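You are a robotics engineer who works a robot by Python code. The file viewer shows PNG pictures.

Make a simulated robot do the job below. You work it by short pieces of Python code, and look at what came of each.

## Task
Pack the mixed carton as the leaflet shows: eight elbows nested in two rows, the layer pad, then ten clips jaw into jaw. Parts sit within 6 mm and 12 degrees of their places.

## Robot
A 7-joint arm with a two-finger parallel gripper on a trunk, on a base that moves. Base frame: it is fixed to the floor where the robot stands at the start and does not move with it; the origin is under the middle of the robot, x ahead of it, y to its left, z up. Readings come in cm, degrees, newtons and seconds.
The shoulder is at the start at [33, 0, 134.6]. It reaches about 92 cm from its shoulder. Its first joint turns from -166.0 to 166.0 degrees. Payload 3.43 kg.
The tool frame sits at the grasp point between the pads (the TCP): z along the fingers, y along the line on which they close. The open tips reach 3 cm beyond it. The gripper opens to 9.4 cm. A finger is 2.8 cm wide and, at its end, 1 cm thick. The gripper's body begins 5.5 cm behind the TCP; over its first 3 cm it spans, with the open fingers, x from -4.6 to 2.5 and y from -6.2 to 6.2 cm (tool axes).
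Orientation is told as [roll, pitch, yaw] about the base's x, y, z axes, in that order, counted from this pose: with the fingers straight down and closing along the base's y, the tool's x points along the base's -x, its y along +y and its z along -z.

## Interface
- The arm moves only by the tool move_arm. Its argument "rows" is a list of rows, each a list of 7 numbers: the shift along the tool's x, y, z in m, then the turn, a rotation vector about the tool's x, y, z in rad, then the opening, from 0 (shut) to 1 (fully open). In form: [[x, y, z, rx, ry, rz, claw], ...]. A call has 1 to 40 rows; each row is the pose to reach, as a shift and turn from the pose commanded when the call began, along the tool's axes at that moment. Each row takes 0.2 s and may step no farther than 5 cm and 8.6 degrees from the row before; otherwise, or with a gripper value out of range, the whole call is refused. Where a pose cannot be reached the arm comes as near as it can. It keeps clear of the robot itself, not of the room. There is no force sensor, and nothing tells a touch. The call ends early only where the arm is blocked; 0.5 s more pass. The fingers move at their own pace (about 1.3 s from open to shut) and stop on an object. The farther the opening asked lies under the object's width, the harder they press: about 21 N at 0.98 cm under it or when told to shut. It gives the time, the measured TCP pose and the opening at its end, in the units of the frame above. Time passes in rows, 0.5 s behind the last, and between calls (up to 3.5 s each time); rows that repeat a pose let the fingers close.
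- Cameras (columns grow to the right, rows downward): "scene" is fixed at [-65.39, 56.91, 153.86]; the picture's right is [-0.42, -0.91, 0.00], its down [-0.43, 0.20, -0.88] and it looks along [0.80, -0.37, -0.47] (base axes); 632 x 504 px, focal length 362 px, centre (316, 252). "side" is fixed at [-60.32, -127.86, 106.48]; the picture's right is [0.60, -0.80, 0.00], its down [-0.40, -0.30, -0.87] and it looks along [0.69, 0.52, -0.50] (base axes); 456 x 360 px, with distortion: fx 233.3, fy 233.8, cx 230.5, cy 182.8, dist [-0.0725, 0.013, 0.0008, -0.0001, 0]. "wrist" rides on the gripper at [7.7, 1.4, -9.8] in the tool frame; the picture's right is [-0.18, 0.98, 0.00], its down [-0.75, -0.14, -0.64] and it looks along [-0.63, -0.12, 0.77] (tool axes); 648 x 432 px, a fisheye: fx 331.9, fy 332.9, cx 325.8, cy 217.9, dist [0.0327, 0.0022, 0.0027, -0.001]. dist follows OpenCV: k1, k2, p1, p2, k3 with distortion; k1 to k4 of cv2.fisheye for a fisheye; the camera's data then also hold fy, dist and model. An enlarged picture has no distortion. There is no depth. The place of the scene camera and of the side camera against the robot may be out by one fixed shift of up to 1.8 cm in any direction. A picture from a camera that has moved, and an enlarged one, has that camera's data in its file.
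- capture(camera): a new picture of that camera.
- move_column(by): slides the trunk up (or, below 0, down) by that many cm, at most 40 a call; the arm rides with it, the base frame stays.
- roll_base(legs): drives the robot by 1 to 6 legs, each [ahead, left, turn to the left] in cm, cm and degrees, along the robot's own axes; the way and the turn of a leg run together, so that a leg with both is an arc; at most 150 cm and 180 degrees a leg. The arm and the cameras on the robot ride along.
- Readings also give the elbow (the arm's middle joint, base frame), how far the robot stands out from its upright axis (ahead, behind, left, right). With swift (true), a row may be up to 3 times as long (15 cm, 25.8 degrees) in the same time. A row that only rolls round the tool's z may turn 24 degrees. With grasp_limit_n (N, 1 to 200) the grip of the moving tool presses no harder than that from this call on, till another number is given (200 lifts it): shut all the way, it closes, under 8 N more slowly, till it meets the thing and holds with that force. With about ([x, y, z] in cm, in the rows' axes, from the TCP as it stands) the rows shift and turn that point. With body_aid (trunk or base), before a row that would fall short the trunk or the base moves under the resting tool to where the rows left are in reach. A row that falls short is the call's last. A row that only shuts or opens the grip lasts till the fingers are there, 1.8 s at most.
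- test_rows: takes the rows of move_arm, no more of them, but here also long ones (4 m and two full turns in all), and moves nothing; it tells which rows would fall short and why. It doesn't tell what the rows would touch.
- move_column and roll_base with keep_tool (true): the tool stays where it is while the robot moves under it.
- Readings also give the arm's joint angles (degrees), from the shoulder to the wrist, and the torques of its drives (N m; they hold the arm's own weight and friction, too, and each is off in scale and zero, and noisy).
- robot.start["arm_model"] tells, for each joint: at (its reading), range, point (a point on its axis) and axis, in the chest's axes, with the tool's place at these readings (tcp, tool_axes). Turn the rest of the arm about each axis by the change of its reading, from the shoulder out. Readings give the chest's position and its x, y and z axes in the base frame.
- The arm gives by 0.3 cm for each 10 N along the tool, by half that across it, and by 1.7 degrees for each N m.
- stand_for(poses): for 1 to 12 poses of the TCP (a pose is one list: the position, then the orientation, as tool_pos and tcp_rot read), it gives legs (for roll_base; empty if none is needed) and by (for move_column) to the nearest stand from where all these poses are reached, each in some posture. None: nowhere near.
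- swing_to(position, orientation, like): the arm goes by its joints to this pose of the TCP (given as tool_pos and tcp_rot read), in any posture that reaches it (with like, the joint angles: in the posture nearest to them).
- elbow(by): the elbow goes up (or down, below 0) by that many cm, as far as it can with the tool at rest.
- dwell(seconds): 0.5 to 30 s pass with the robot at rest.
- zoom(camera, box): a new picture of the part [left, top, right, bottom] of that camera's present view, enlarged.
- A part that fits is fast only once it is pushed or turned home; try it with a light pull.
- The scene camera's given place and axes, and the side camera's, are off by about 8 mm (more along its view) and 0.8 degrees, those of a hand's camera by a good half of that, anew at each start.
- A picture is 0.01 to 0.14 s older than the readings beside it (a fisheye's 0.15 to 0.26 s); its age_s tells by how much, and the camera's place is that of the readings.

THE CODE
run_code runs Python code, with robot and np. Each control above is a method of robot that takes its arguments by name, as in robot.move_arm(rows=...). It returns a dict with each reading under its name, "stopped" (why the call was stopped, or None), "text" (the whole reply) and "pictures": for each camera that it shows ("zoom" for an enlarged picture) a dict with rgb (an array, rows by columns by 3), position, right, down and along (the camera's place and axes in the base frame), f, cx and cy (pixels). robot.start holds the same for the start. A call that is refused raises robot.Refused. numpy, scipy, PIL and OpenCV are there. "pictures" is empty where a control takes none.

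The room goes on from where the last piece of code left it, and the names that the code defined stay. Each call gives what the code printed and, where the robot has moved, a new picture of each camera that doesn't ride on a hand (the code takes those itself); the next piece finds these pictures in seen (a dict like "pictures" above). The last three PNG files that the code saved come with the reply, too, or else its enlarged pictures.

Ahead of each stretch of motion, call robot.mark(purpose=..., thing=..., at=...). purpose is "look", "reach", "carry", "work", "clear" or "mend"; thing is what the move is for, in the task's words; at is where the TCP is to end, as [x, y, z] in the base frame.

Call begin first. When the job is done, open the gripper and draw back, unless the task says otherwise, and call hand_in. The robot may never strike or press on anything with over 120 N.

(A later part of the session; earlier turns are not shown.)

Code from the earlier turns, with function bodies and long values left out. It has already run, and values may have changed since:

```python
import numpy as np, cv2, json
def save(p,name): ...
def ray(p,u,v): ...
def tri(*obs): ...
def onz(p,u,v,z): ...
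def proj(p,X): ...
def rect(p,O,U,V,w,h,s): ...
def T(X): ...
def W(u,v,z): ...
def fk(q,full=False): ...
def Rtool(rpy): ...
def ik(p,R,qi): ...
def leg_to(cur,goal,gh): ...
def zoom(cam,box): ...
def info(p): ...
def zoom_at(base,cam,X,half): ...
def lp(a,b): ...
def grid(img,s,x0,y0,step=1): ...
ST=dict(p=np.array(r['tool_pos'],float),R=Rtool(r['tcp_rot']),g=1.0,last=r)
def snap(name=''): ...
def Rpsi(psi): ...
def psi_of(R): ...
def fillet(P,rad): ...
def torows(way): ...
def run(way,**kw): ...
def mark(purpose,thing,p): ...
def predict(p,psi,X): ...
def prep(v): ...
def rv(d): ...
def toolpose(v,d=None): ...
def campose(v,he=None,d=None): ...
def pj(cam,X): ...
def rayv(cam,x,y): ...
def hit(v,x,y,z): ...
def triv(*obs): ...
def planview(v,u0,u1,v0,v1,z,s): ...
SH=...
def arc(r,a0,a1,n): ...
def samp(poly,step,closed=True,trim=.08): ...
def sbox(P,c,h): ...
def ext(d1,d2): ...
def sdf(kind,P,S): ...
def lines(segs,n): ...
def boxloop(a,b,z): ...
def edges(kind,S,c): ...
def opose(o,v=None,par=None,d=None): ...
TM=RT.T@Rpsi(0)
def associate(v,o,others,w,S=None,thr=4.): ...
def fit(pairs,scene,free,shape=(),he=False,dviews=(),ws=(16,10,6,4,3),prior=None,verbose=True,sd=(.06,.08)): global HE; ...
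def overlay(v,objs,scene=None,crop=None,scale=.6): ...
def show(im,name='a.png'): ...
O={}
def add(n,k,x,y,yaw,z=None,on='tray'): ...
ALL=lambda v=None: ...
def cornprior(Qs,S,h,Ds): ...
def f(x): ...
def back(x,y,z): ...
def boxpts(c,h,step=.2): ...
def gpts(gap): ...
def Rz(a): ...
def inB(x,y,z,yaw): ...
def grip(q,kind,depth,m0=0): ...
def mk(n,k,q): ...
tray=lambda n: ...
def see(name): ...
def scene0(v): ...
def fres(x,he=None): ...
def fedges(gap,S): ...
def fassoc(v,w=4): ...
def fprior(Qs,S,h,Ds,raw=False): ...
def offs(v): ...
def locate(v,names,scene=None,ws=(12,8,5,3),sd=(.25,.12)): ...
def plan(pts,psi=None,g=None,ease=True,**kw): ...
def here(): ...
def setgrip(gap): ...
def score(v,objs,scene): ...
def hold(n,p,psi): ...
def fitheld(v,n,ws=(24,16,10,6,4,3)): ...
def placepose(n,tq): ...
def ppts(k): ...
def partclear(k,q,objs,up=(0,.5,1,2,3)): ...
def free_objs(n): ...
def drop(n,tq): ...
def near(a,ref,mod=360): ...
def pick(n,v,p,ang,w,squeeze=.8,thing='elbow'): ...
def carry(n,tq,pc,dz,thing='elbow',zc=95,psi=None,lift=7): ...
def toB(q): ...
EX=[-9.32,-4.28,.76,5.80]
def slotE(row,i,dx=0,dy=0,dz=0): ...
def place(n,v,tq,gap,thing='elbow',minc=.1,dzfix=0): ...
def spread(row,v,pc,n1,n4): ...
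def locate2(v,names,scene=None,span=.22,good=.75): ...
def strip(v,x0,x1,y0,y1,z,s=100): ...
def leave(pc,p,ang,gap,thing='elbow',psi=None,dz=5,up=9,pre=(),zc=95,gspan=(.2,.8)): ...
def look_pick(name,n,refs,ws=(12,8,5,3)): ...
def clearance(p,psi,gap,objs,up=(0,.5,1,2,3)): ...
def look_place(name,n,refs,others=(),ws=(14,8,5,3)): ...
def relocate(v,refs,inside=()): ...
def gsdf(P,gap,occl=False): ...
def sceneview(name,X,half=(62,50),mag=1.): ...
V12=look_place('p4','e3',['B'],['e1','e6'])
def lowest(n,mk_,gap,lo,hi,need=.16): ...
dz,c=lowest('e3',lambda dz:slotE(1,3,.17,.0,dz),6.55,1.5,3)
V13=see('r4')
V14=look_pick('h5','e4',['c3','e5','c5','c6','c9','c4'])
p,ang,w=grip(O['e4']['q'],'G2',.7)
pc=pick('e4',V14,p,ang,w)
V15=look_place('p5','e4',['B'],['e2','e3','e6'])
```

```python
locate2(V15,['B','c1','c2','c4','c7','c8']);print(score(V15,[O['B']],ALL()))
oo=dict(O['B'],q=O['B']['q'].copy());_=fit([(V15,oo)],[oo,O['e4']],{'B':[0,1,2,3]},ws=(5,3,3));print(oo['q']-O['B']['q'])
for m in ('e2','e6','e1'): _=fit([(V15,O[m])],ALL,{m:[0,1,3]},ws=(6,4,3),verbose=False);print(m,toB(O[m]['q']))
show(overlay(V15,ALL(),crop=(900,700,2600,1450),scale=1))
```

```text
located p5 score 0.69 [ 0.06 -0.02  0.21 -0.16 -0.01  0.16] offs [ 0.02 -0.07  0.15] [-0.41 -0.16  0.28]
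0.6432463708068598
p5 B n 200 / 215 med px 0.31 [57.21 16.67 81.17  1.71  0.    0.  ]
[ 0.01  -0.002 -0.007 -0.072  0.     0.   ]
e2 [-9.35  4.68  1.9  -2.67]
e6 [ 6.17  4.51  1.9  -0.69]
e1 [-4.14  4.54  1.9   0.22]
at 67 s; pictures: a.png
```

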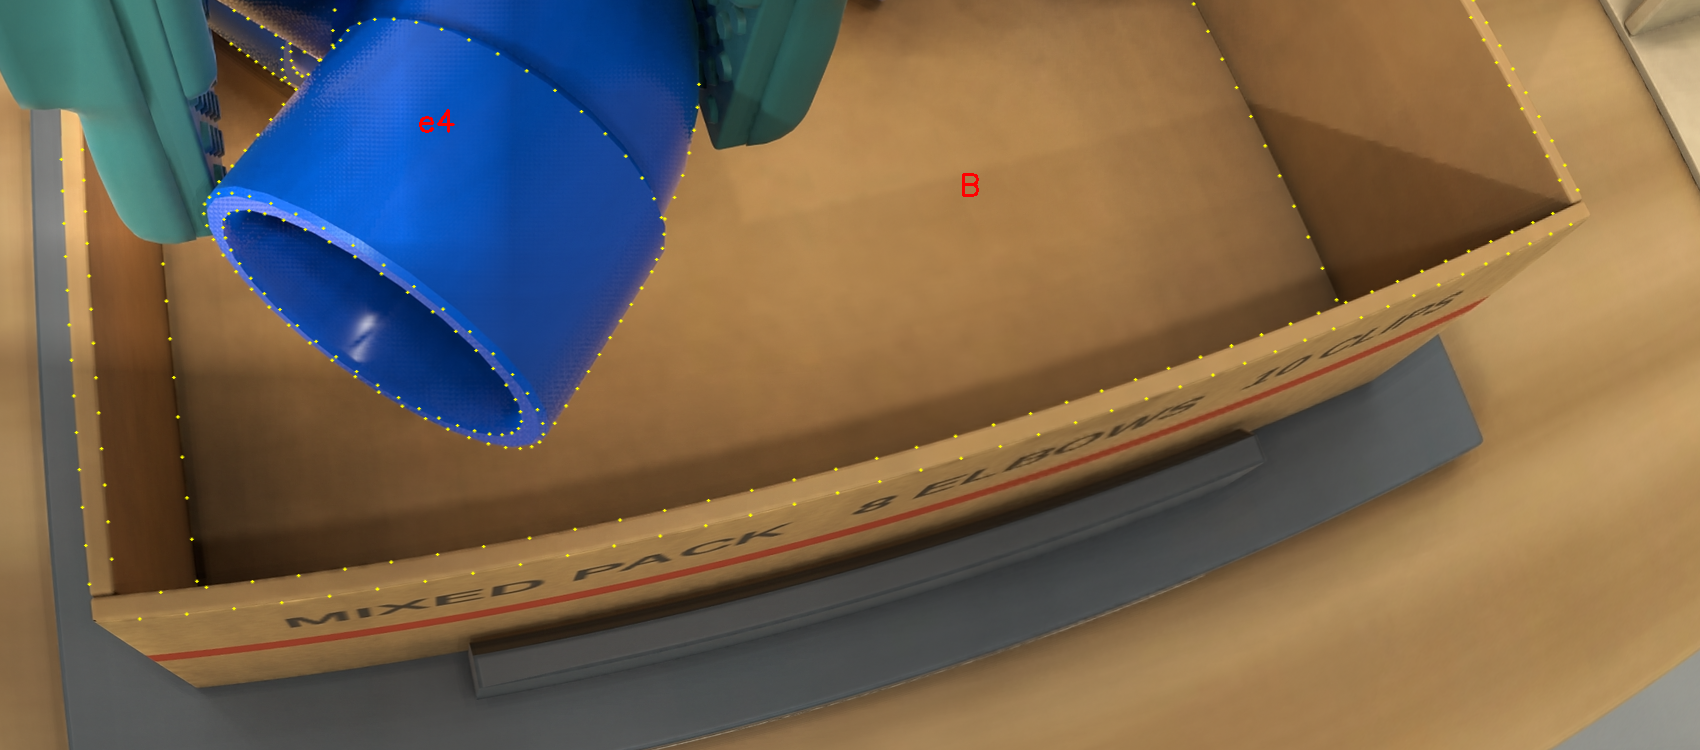

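```python
pc=place('e4',V15,slotE(2,4,-1.45,.02,.04),5.45,dzfix=.05);O['e4']['q'][2]-=.04
p,ang,w=grip(O['e7']['q'],'G2',.7);ang=near(ang,-130,180)
leave(pc,p,ang,w+.95)
V16=look_pick('h6','e7',['c10','e8','c7','c9'])
```

```text
place clear fingers {'B': 0.25} part {'B': 0.36}
t 69.4 at [51.39 11.99 85.28] 0.2 err [ 0.03 -0.02 -0.06] [0.1 0.1 0.5] gap 5.42 q [-46.3, 48.8, 115.5, 115.4, -42.7, -89.6, -79.7] trunk 134.4 
["joints allow a turn about the tool's z of: [300.0, -130.0]"]
t 75.0 at [ 7.06  5.36 89.47] -131.3 err [-0.02 -0.19 -0.06] [-0.1 -0.1  0.5] gap 5.92 q [-105.9, 88.6, 131.9, 110.2, -71.4, -51.9, 119.7] trunk 134.7 
["joints allow a turn about the tool's z of: [50.0, -350.0]"]
h6 cam-cmd [-0.104 -0.069 -0.11 ] [ 0.047 -0.266  0.043] read-cmd [-0.023 -0.193 -0.057] [-0.066 -0.075  0.455]
located h6 score 0.56 [-0.1  -0.08  0.22 -0.05 -0.07 -0.07] offs [-0.17 -0.21  0.13] [-0.06 -0.24  0.18]
h6 e7 n 184 / 195 med px 0.67 [ 6.01  4.18 82.17 48.54  0.    0.  ]
score 0.54 moved [-0.    0.01  0.   -0.2   0.    0.  ]
at 75 s; pictures: scene, side, a.png
```

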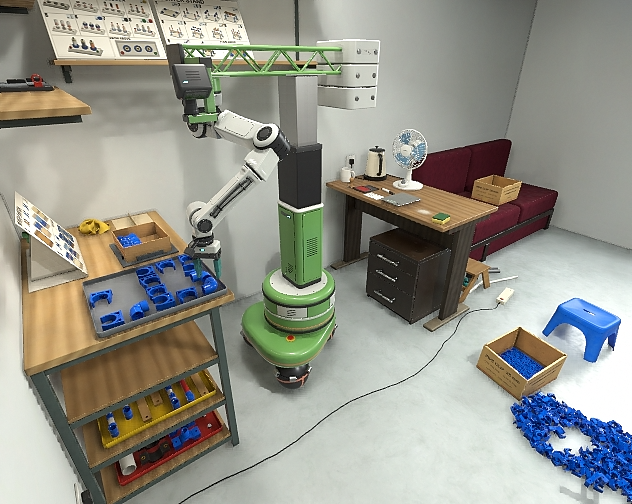

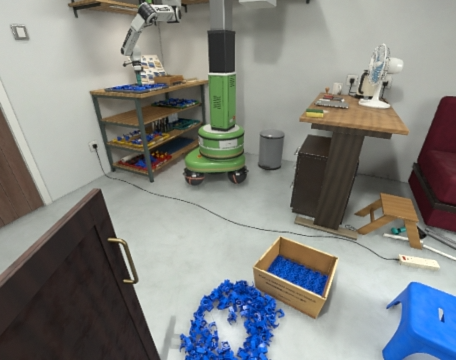

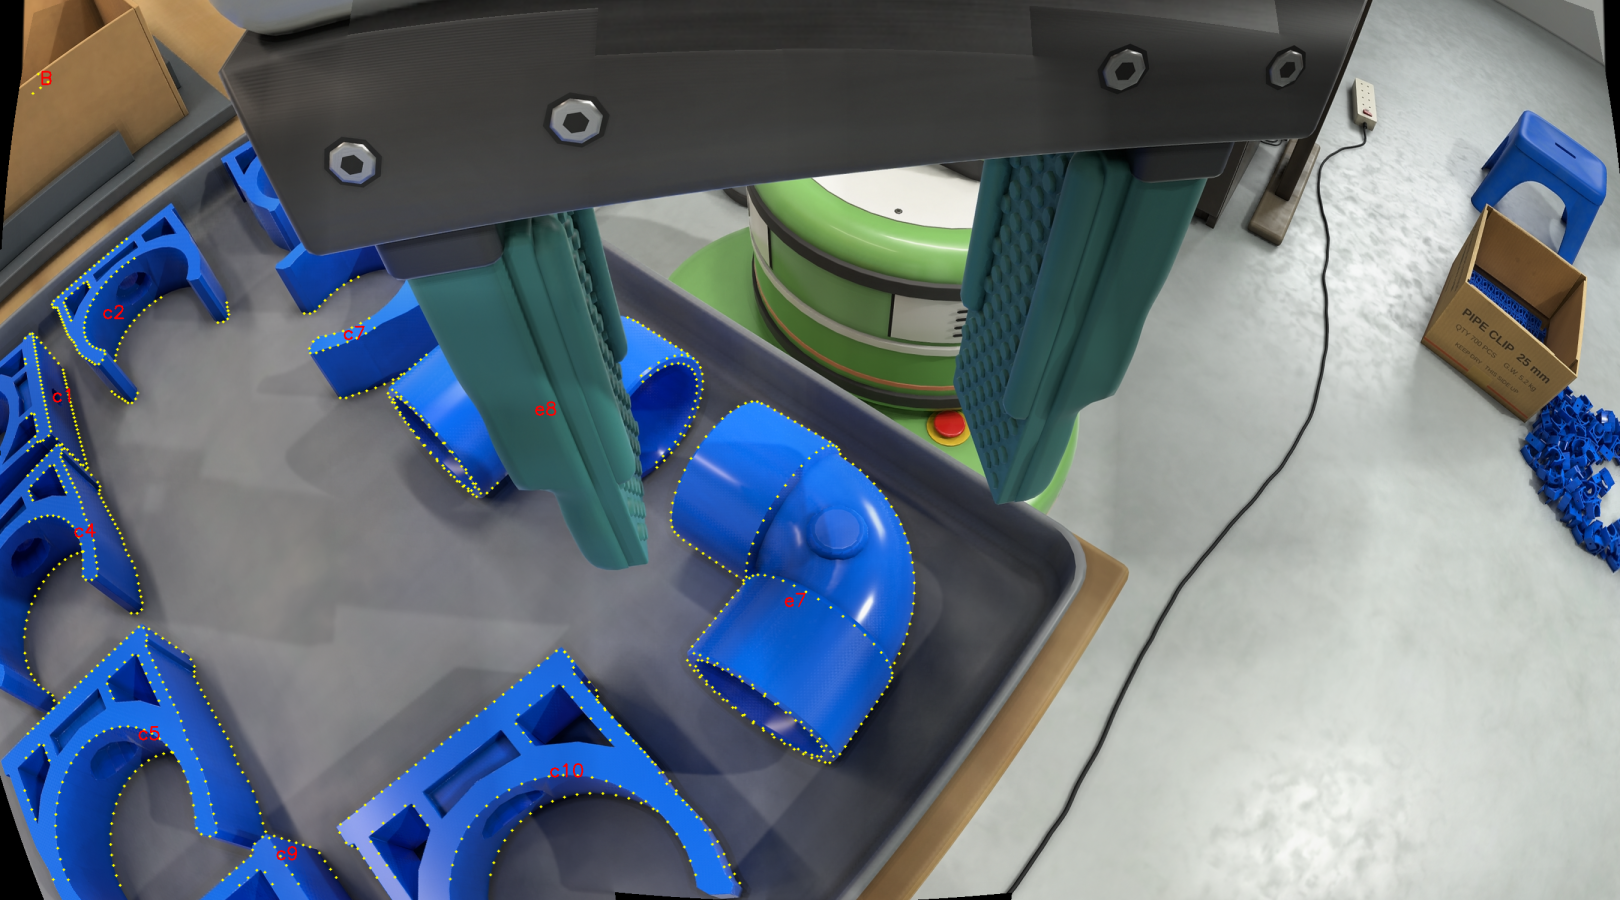

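```python
im=planview(V16,0,12,-1,9,82.25,60);p,ang,w=grip(O['e7']['q'],'G2',.7)
P=gpts(5.92)@(Rz(ang)@TM).T+p;P=P[P[:,2]<81.5]
for x in P: cv2.circle(im,(int(x[0]*60),int((9-x[1])*60)),1,(255,0,0),-1)
show(grid(im,60,0,-9),'b.png');print(P.min(0))
row=im[int((9-7)*60),:240].astype(int).sum(1);col=im[420:,int(5*60)].astype(int).sum(1)
print('left rim peak u',row[60:].argmax()/60+1,'near rim peak v',2-col[:90].argmax()/60)
```

```text
[ 3.387  1.474 81.467]
left rim peak u 1.0 near rim peak v 0.8166666666666667
at 75 s; pictures: b.png
```

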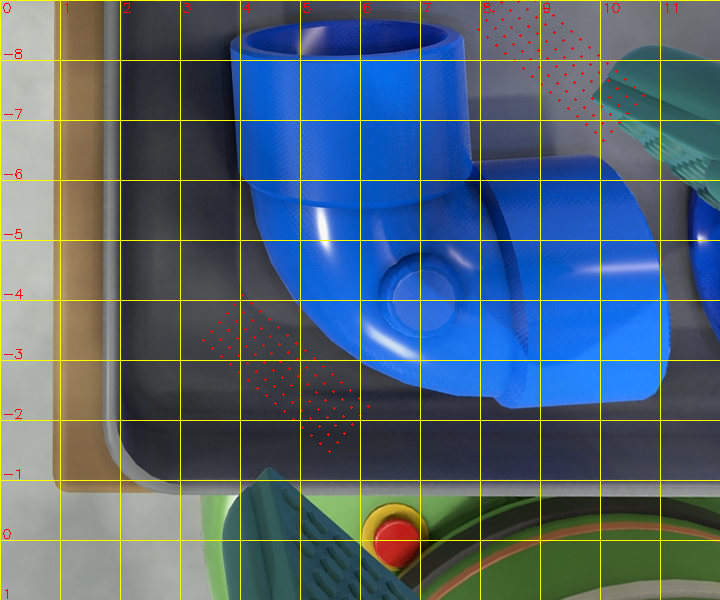

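```python
pc=pick('e7',V16,p,ang,w)
carry('e7',slotE(2,1,1.8),pc,7.7)
V17=look_place('p6','e7',['B'],['e4','e2','e1','e6'])
```

```text
pick clear {'e7': 0.32, 'c10': 1.12, 'tray': 0.37}
t 77.5 at [ 7.23  5.58 84.34] -131.6 err [-0.04 -0.    0.03] [-0.2 -0.2  0.1] gap 4.9 q [-106.4, 80.2, 132.3, 103.7, -66.4, -52.9, 122.4] trunk 134.7 
["joints allow a turn about the tool's z of: [60.0, -350.0]"]
t 82.4 at [63.27 12.39 93.08] 1.8 err [ 0.06 -0.02 -0.1 ] [ 0.2 -0.1 -0.1] gap 4.89 q [-17.5, 50.9, 95.4, 110.7, -51.3, -98.7, -93.8] trunk 134.47 
["joints allow a turn about the tool's z of: [290.0, -90.0]"]
p6 cam-cmd [-0.117 -0.097 -0.019] [ 0.084 -0.124 -0.175] read-cmd [ 0.062 -0.016 -0.103] [ 0.203 -0.094 -0.087]
p6 e7 n 175 / 184 med px 0.74 [  1.59   0.02  -2.02 180.1    0.32   0.55]
score 0.55
located p6 score 0.64 [ 0.13 -0.13  0.11 -0.01 -0.11  0.26] offs [ 0.11 -0.18  0.05] [ 0.14 -0.22  0.13]
e4 [ -4.26  -4.49   1.9  179.84] n [127] score 0.60
e2 [-9.4   4.7   1.9  -2.71] n [183] score 0.57
e1 [-4.2   4.54  1.9   0.34] n [82] score 0.63
e6 [6.12 4.56 1.9  0.19] n [30] score 0.47
at 82 s; pictures: scene, side, a.png
```

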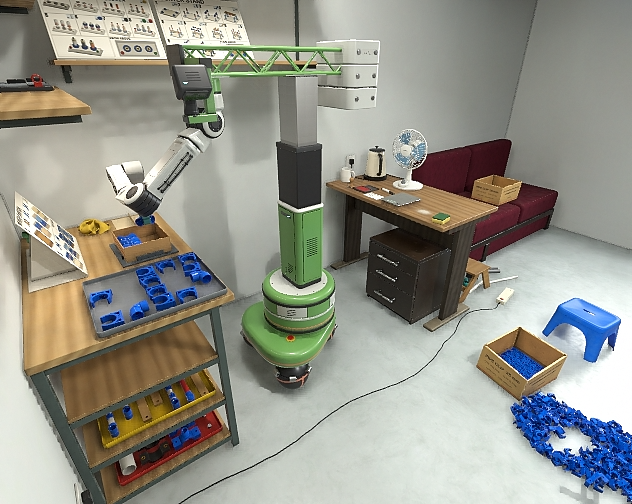

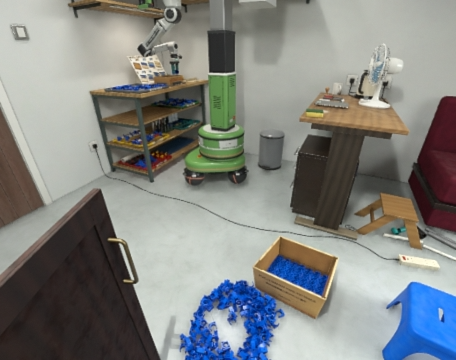

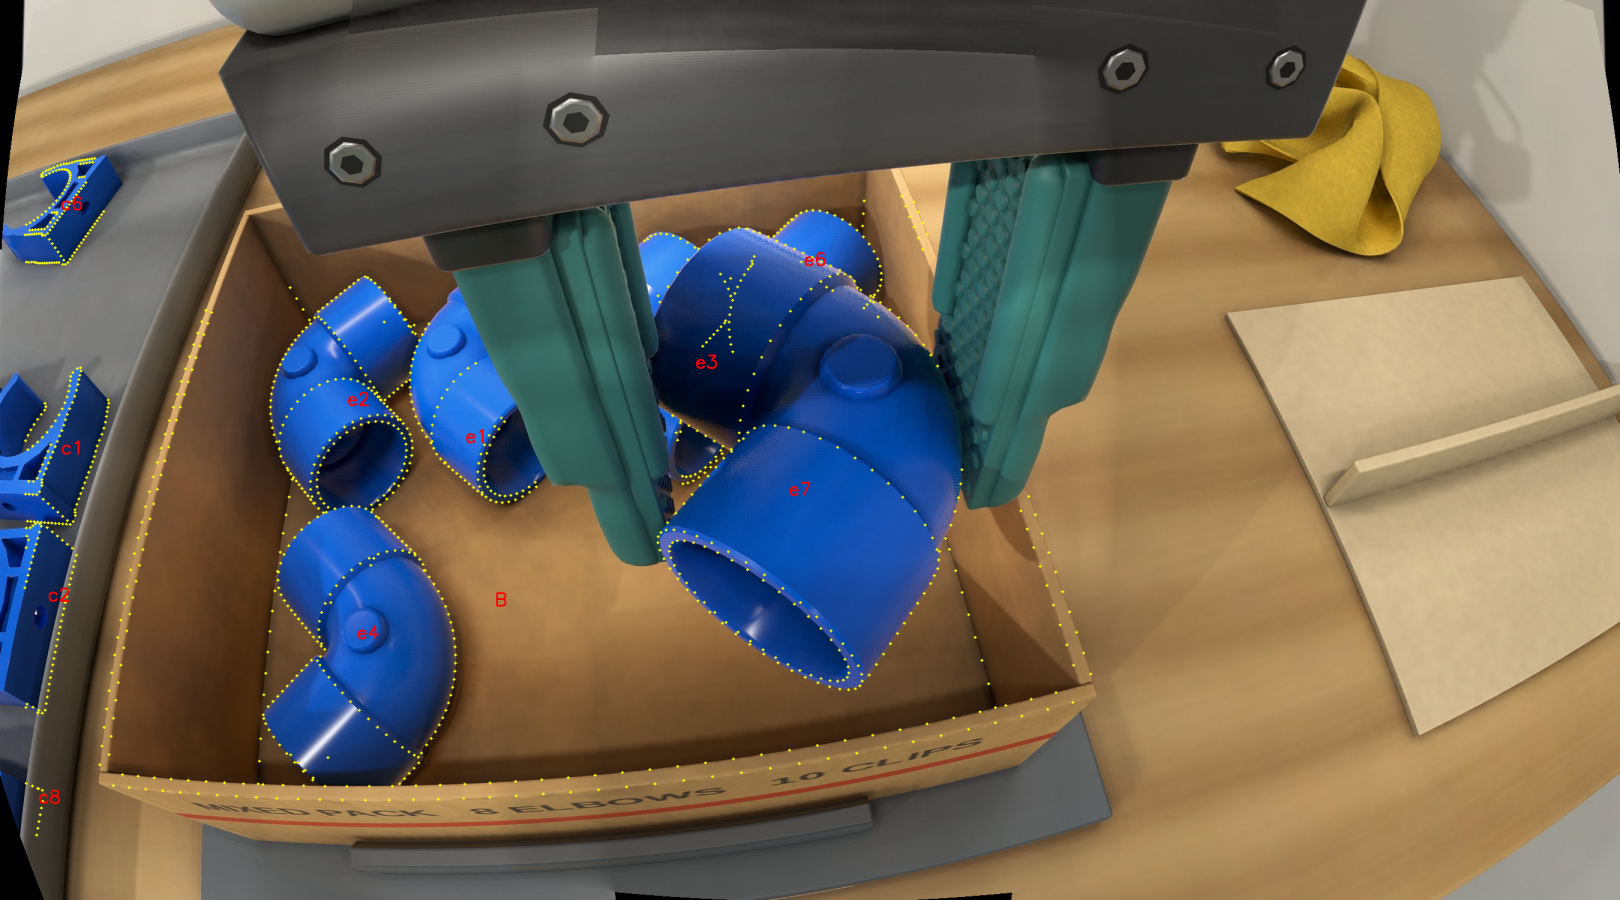

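```python
def spread(row,v,pc,n1,n4,d1=-.06,d4=.1):
    s=1 if row==1 else -1;dp,dr=offs(v);Rs=SH['Rs']
    q1,q4=toB(O[n1]['q']),toB(O[n4]['q']);xa=s*q1[0]+Rs*2**.5+1.4;xb=s*q4[0]-.915;y=q1[1]
    xa2=EX[0]+d1+Rs*2**.5+1.4;xb2=EX[3]+d4-.915;g0=xb-xa-2.9;g1=xb2-xa2-2.05
    a=inB(s*(xa+xb+.1)/2,y,4.05,0)[:3];b=inB(s*(xa2+xb2)/2,y,4.05,0)[:3];psi=near(O['B']['q'][3],ST['psi'],180)
    print('spread gaps',g0,g1,clearance(a,psi,g0,free_objs(None)))
    mark('work','end elbows of the row',b);a=a-dp;b=b-dp;top=a[2]+4.1
    run(plan([np.r_[pc[:2],top],np.r_[a[:2],top],a],psi=psi-dr[2],g=g0/9.4,rad=1.3,gspan=(.3,.62),turn=(3,3),vmax=2.5,v0=1.)
        +[(a+(b-a)*min(1,t/.84),psi-dr[2],(g0+(g1-g0)*t)/9.4) for t in (.16,.34,.52,.69,.86,1)])
    O[n1]['q']=slotE(row,1,d1);O[n4]['q']=slotE(row,4,d4);return b
pc=place('e7',V17,slotE(2,1,1.8,.02,.04),5.42);O['e7']['q'][2]-=.04
pc=spread(2,V17,pc,'e7','e4')
V18=see('s2');locate2(V18,['B','e1','e3'])
for n in ('e7','e4'): _=fit([(V18,O[n])],ALL,{n:[0,1,3]},ws=(20,12,8,5,3));print(toB(O[n]['q']))
show(overlay(V18,ALL()))
```

```text
place clear fingers {'B': 0.31} part {'B': 0.36}
t 84.7 at [63.17 12.54 85.1 ] 1.6 err [-0.06 -0.   -0.05] [0.1 0.  0.1] gap 5.42 q [-19.4, 47.1, 102.5, 102.0, -45.7, -89.1, -89.6] trunk 134.47 
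["joints allow a turn about the tool's z of: [290.0, -190.0]"]
spread gaps 3.8719528844112454 8.221952884411248 {'B': 1.05, 'e4': 0.4, 'e7': 0.35}
t 88.0 at [57.39 12.38 85.18] 1.7 err [-0.03  0.09 -0.02] [ 0.1 -0.1  0. ] gap 8.24 q [-31.6, 49.2, 110.0, 109.1, -45.4, -88.0, -87.5] trunk 134.49 
["joints allow a turn about the tool's z of: [300.0, -120.0]"]
s2 cam-cmd [-0.129 -0.065 -0.18 ] [-0.092 -0.128 -0.097] read-cmd [-0.029  0.092 -0.021] [ 0.103 -0.097  0.039]
located s2 score 0.56 [ 0.1  -0.11 -0.02 -0.08 -0.11  0.14] offs [ 0.02 -0.1  -0.12] [-0.08 -0.22  0.11]
s2 e7 n 57 / 68 med px 0.80 [ 66.37  12.55  83.08 181.47   0.     0.  ]
[  9.03  -4.41   1.9  179.69]
s2 e4 n 66 / 67 med px 0.37 [ 51.52  12.03  83.08 181.58   0.     0.  ]
[ -5.83  -4.47   1.9  179.79]
at 88 s; pictures: scene, side, a.png
```

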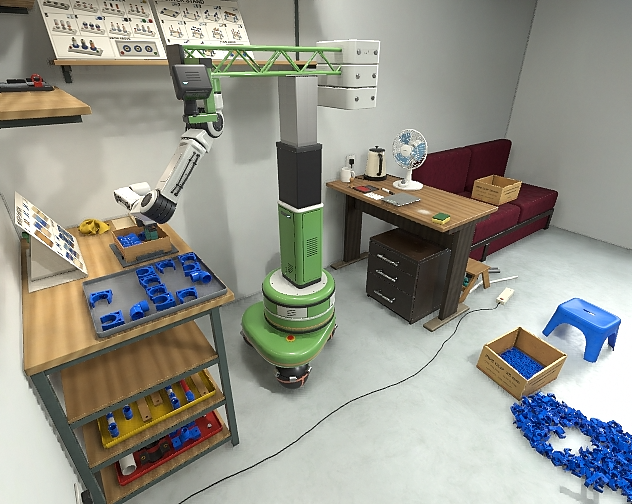

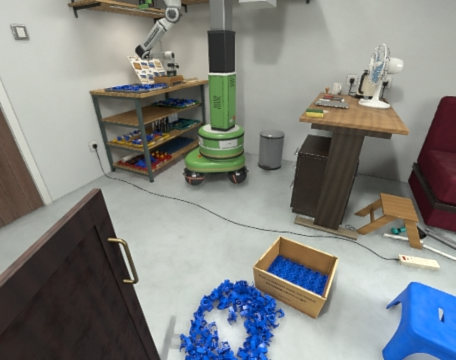

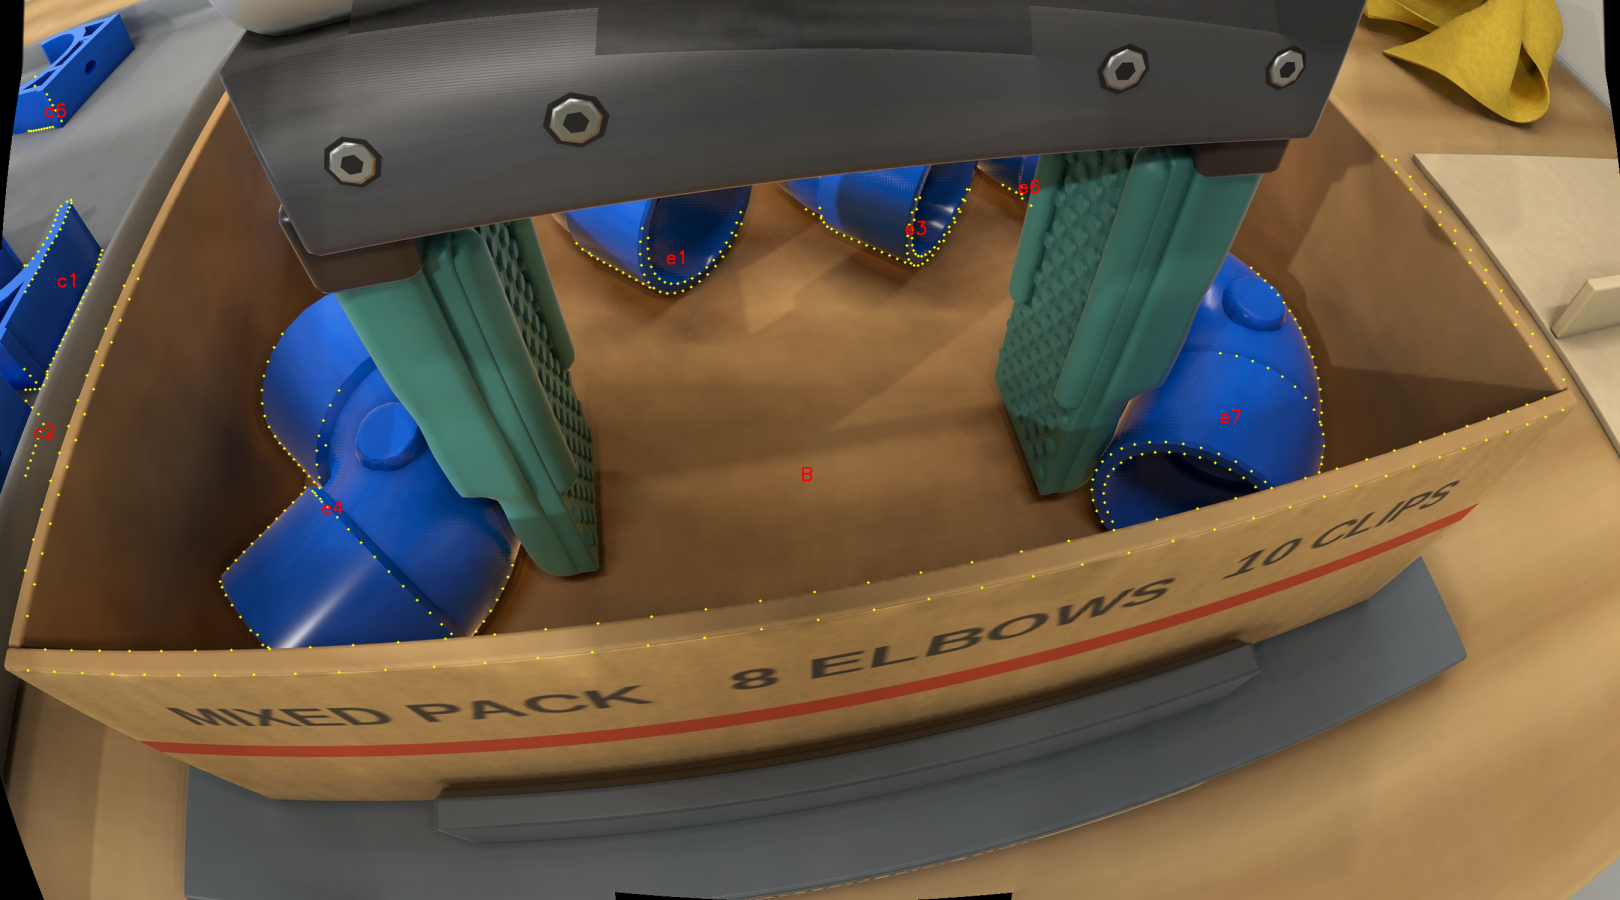

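```python
O['e7']['q']=slotE(2,1,.03);O['e4']['q']=slotE(2,4,.3)
pc=here();mark('clear','end elbows of the row',pc+[0,0,1])
run([(pc,ST['psi'],7.3/9.4)])
p,ang,w=grip(O['e5']['q'],'G3w',.9,2.3);ang=near(ang,90,180)
leave(pc,p,ang,w+.85)
V19=look_pick('h7','e5',['c3','c9','c5','c10','c6'])
```

```text
t 88.8 at [57.39 12.38 85.18] 1.7 err [-0.04  0.05 -0.03] [ 0.1 -0.1  0. ] gap 7.32 q [-31.6, 49.2, 110.0, 109.0, -45.4, -87.9, -87.5] trunk 134.49 
["joints allow a turn about the tool's z of: [300.0, -120.0]"]
t 93.1 at [ 5.97 29.83 89.27] 92.3 err [ 0.06 -0.18  0.03] [ 0.  -0.1 -0.1] gap 7.01 q [-81.3, 61.1, 92.5, 76.3, -62.3, -81.3, -90.1] trunk 134.52 
["joints allow a turn about the tool's z of: [260.0, -110.0]"]
h7 cam-cmd [-0.013 -0.279 -0.037] [-0.122 -0.125 -0.307] read-cmd [ 0.056 -0.182  0.033] [ 0.004 -0.1   -0.051]
located h7 score 0.62 [-0.05  0.1  -0.01 -0.04 -0.02  0.06] offs [-0.03 -0.13 -0.01] [-0.1  -0.13 -0.12]
h7 e5 n 152 / 155 med px 0.55 [   8.22   31.07   82.17 -132.72    0.      0.  ]
score 0.57 moved [0.   0.   0.   0.03 0.   0.  ]
at 93 s; pictures: scene, side, a.png
```

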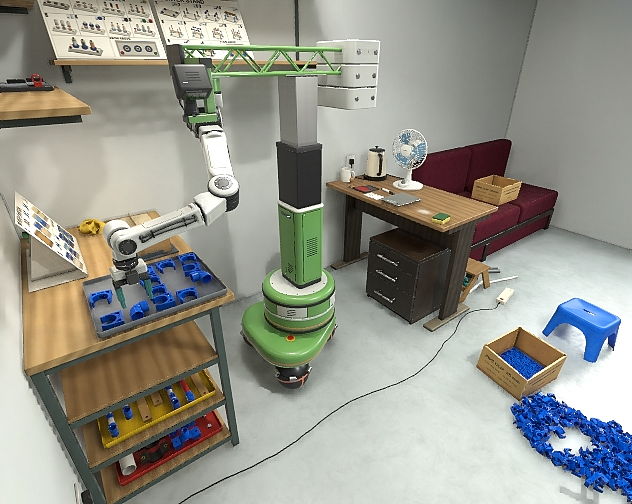

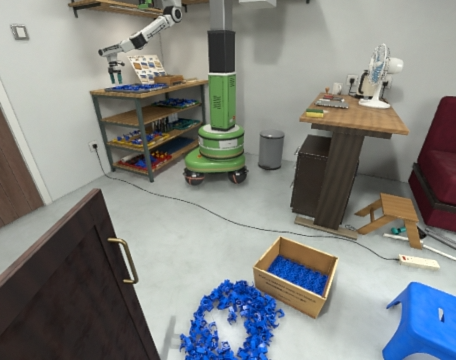

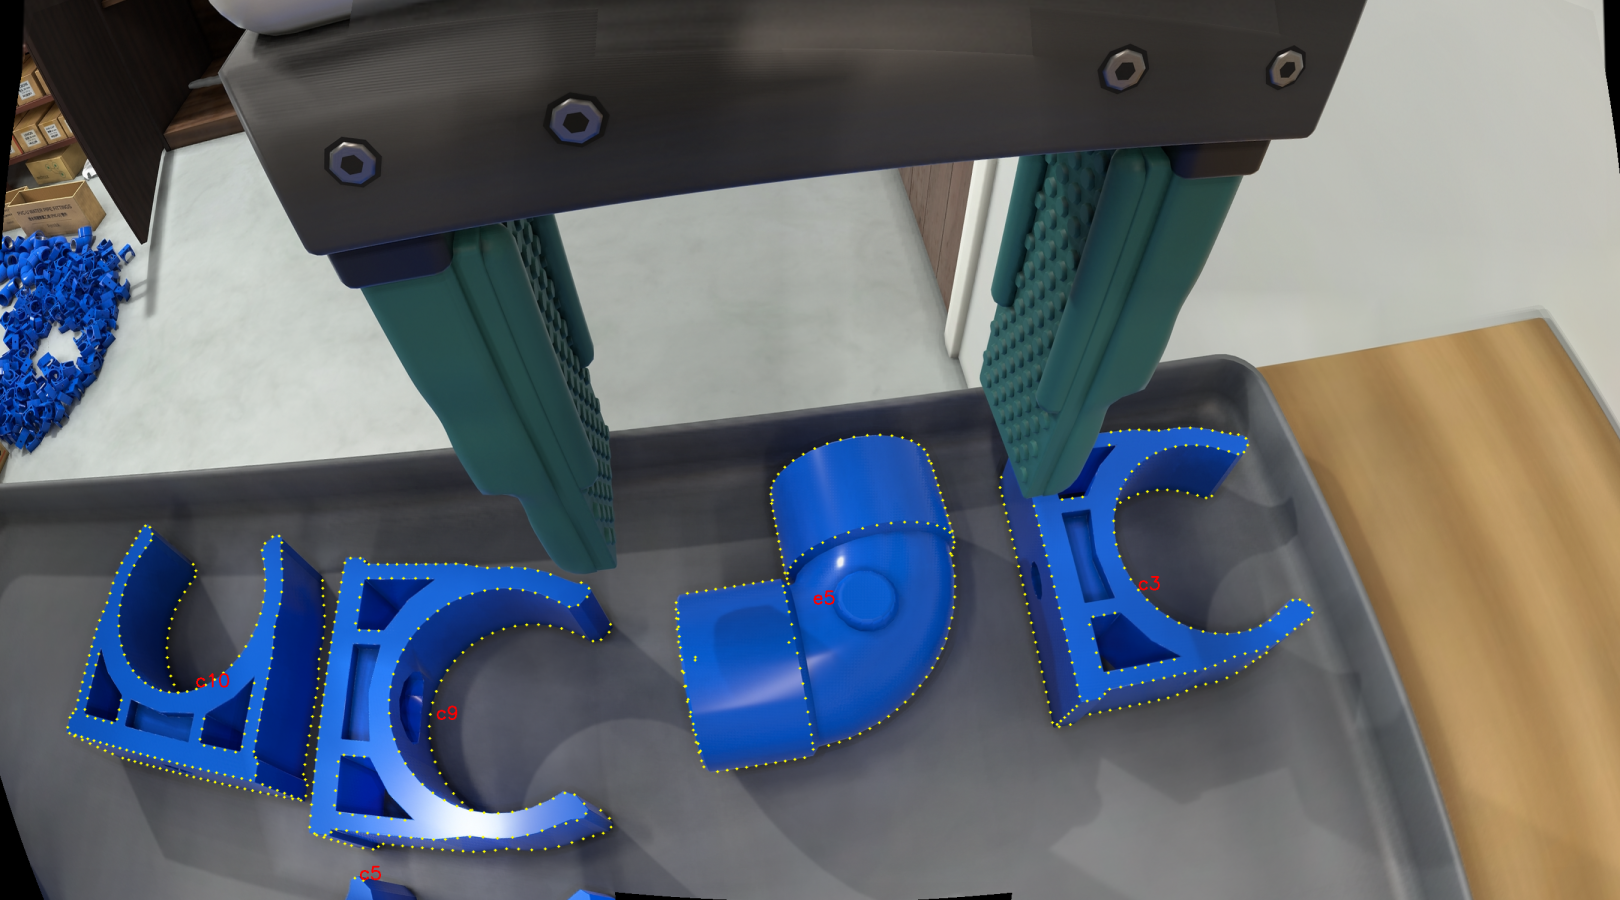

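```python
p,ang,w=grip(O['e5']['q'],'G3w',.9,2.35);pc=pick('e5',V19,p,ang,w,squeeze=.7)
carry('e5',slotE(2,2,.0),pc,7.7)
V20=look_place('p7','e5',['B'],['e7','e4','e3','e6'])
```

```text
pick clear {'e5': 0.44, 'c3': 0.41, 'c9': 0.48}
t 95.0 at [ 5.95 29.95 84.28] 92.4 err [-0.01 -0.18 -0.08] [ 0.  -0.1  0.1] gap 6.04 q [-79.3, 57.5, 93.6, 69.2, -60.2, -76.1, -87.2] trunk 134.51 
["joints allow a turn about the tool's z of: [260.0, -110.0]"]
t 99.3 at [59.12 13.11 92.88] 46.8 err [ 0.15 -0.06  0.04] [-0.3 -0.3  0. ] gap 6.04 q [-26.8, 50.5, 99.0, 114.7, -50.7, -98.7, -134.7] trunk 134.65 
["joints allow a turn about the tool's z of: [340.0, -50.0]"]
p7 cam-cmd [-0.093 -0.034  0.039] [-0.308 -0.177 -0.236] read-cmd [ 0.148 -0.06   0.037] [-0.274 -0.292  0.013]
p7 e5 n 120 / 132 med px 0.65 [   1.19   -2.4    -1.91 -224.49    0.34    0.9 ]
score 0.53
located p7 score 0.72 [ 0.1  -0.08  0.01 -0.   -0.07  0.14] offs [ 0.13 -0.12  0.05] [-0.29 -0.3   0.03]
e7 [  9.26  -4.42   1.9  179.5 ] n [177] score 0.64
e4 [ -6.09  -4.49   1.9  179.94] n [44] score 0.65
e3 [ 1.34  4.47  1.9  18.  ] n [13] score 0.32
e6 [ 6.09  4.52  1.9  -0.28] n [165] score 0.54
at 99 s; pictures: scene, side, a.png
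```

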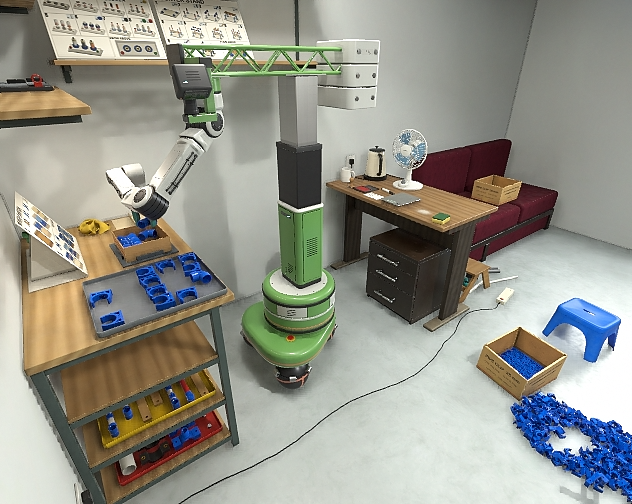

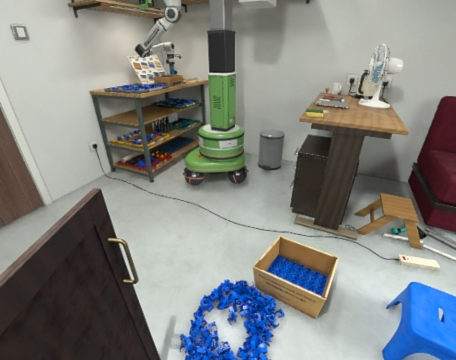

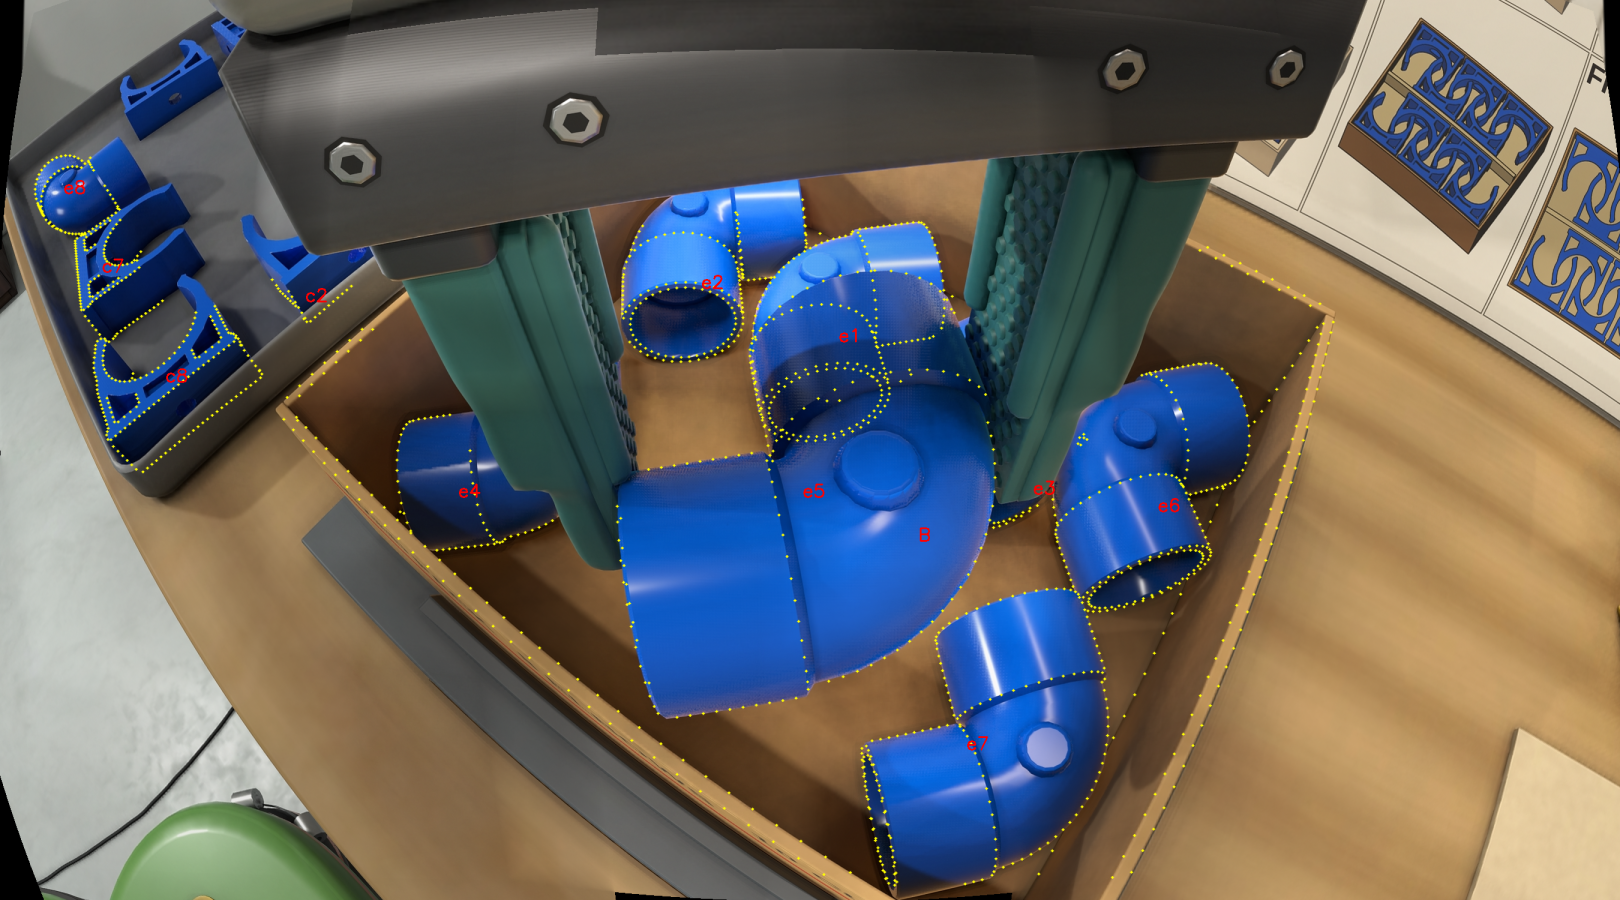

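```python
O['e3']['q']=inB(1.19,4.33,SH['Rs'],1.6)
_assoc=associate
def associate(v,o,others,w,S=None,thr=4.):
    A=_assoc(v,o,others,w,S,thr)
    if A is None or o.get('held'): return A
    cam=campose(v);p,R=opose(o,v);X=edges(o['k'],SH,A['cl'])[0][A['idx']]@R.T+p
    if len(X)==0: return A
    ok=np.ones(len(X),bool)
    for oo in others:
        if oo is o or not(oo.get('held') or oo['k']=='B'): continue
        Y=X[:,None]+(cam[0]-X)[:,None]*np.linspace(.03,.8,160)[None,:,None];p2,R2=opose(oo,v)
        ok&=sdf(oo['k'],(Y-p2)@R2,SH).min(1)>.03
    for k_ in ('idx','n','x','wt'): A[k_]=A[k_][ok]
    A['nvis']-=(~ok).sum();A['allx']=pj(cam,X[ok])
    return A if ok.sum()>0 else None
pc=place('e5',V20,slotE(2,2,.08,.0,.04),6.52);O['e5']['q'][2]-=.04
p,ang,w=grip(O['e8']['q'],'G3w',.3,1.6);ang=near(ang,0,180)
leave(pc,p,ang,w+.85)
V21=look_pick('h8','e8',['c7','c9','c5','c10','c2','c8','c4'])
```

```text
place clear fingers {'B': 0.85, 'e3': 0.29, 'e7': 0.25} part {'B': 0.38, 'e3': 0.47, 'e7': 0.13}
t 101.7 at [58.85 13.26 84.98] 46.2 err [ 0.1   0.05 -0.04] [0.1 0.1 0.1] gap 6.55 q [-29.0, 47.0, 106.6, 106.0, -44.6, -89.3, -130.2] trunk 134.64 
["joints allow a turn about the tool's z of: [340.0, -80.0]"]
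t 105.4 at [15.56  6.13 89.87] 1.6 err [-0.1   0.   -0.02] [ 0.  -0.1  0.2] gap 6.91 q [-98.1, 88.0, 134.0, 121.4, -61.5, -54.8, -35.0] trunk 134.63 
["joints allow a turn about the tool's z of: [20.0, -200.0]"]
h8 cam-cmd [-0.038 -0.158 -0.075] [ 0.074 -0.116 -0.04 ] read-cmd [-0.096  0.004 -0.017] [ 0.003 -0.1    0.218]
located h8 score 0.69 [-0.03 -0.04  0.01  0.   -0.06 -0.04] offs [-0.1  -0.12 -0.04] [ 0.04 -0.17  0.05]
h8 e8 n 149 / 153 med px 0.52 [ 16.73   4.58  82.17 136.51   0.     0.  ]
score 0.59 moved [-0.02  0.01  0.   -0.08  0.    0.  ]
at 105 s; pictures: scene, side, a.png
```

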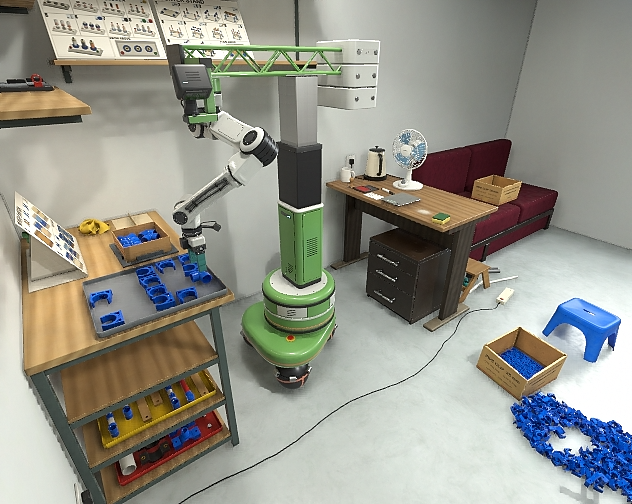

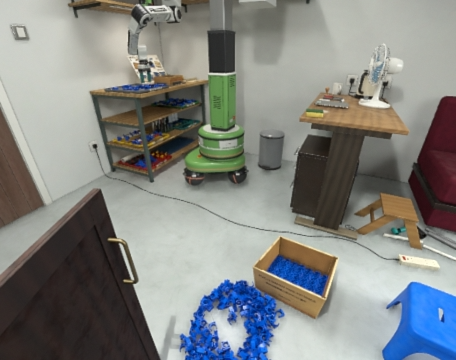

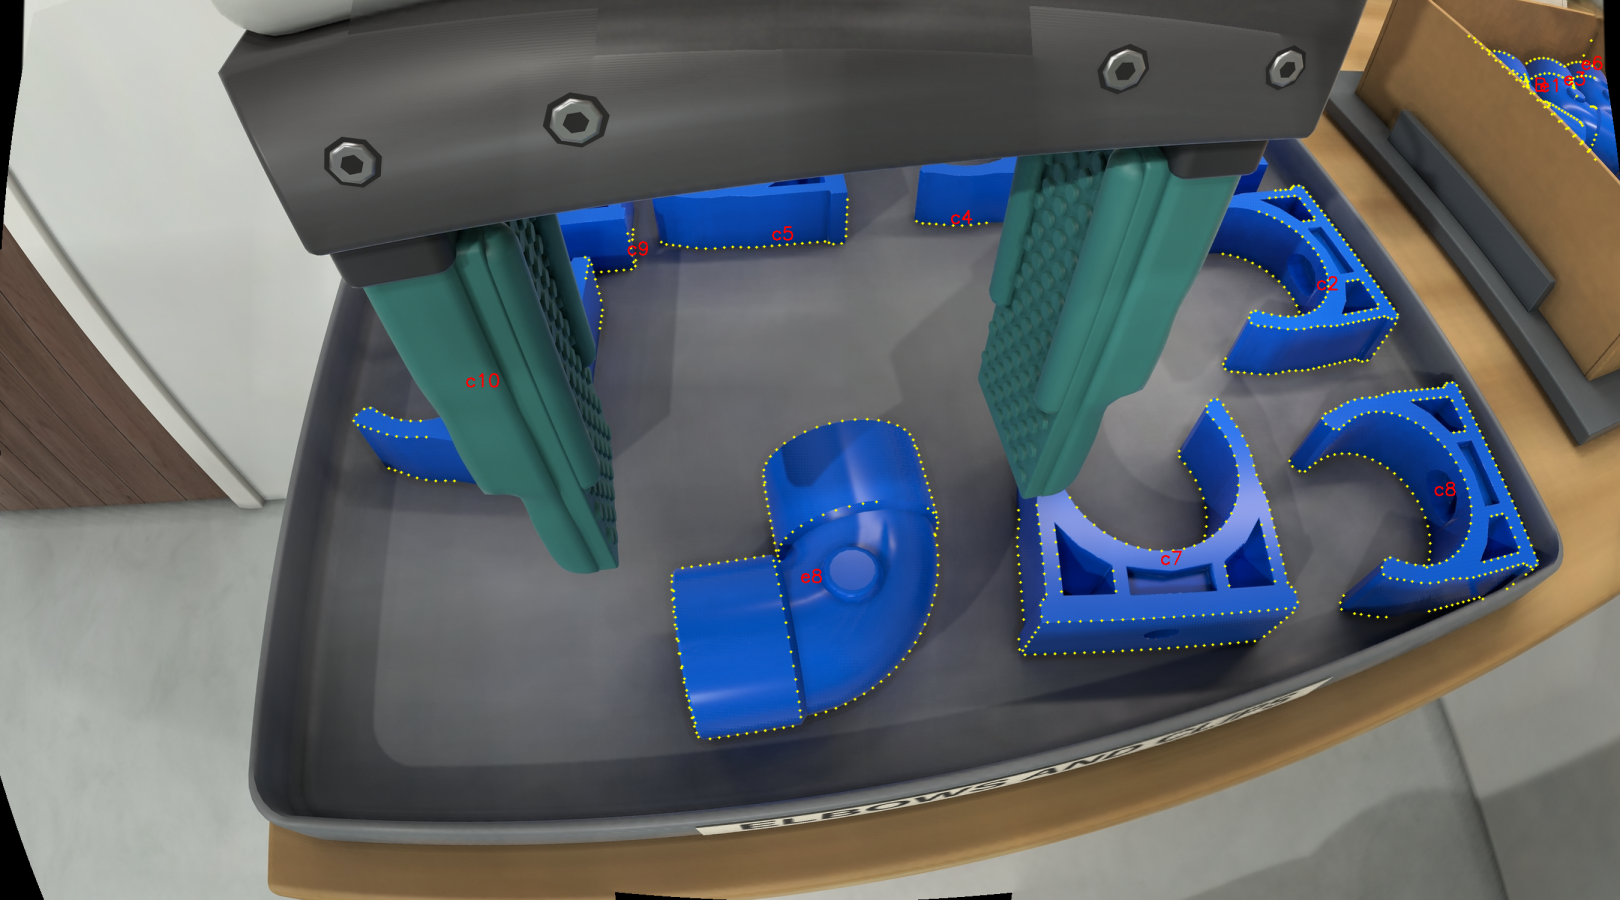

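```python
p,ang,w=grip(O['e8']['q'],'G3w',.25,1.6);pc=pick('e8',V21,p,ang,w,squeeze=.7)
carry('e8',slotE(2,3,.18),pc,7.5)
V22=look_place('p8','e8',['B'],['e5','e4','e7'])
```

```text
pick clear {'c7': 0.59, 'e8': 0.39}
t 107.4 at [15.64  6.27 84.95] 1.5 err [-0.01  0.01  0.13] [ 0.1 -0.1  0.2] gap 6.02 q [-99.5, 79.9, 135.2, 115.2, -56.8, -55.9, -32.0] trunk 134.66 
["joints allow a turn about the tool's z of: [40.0, -200.0]"]
t 110.8 at [54.45 12.43 93.33] 46.8 err [ 0.07  0.05 -0.01] [ 0.1 -0.1  0.2] gap 6.02 q [-36.9, 50.9, 103.5, 121.3, -49.8, -99.8, -132.5] trunk 134.69 
["joints allow a turn about the tool's z of: [340.0, -50.0]"]
p8 cam-cmd [ 0.082  0.106 -0.032] [ 0.142 -0.054 -0.123] read-cmd [ 0.068  0.05  -0.013] [ 0.073 -0.068  0.213]
p8 e8 n 132 / 134 med px 0.61 [  1.17  -1.63  -2.69 134.98   0.73   1.07]
score 0.58
located p8 score 0.74 [ 0.04 -0.16  0.28 -0.01 -0.03  0.16] offs [ 0.12 -0.08  0.26] [ 0.1  -0.09  0.21]
e5 [  4.2   -4.39   1.9  180.02] n [185] score 0.62
e4 [ -6.08  -4.49   1.9  179.68] n [45] score 0.77
e7 [  9.3   -4.41   1.9  179.56] n [132] score 0.58
at 111 s; pictures: scene, side, a.png
```

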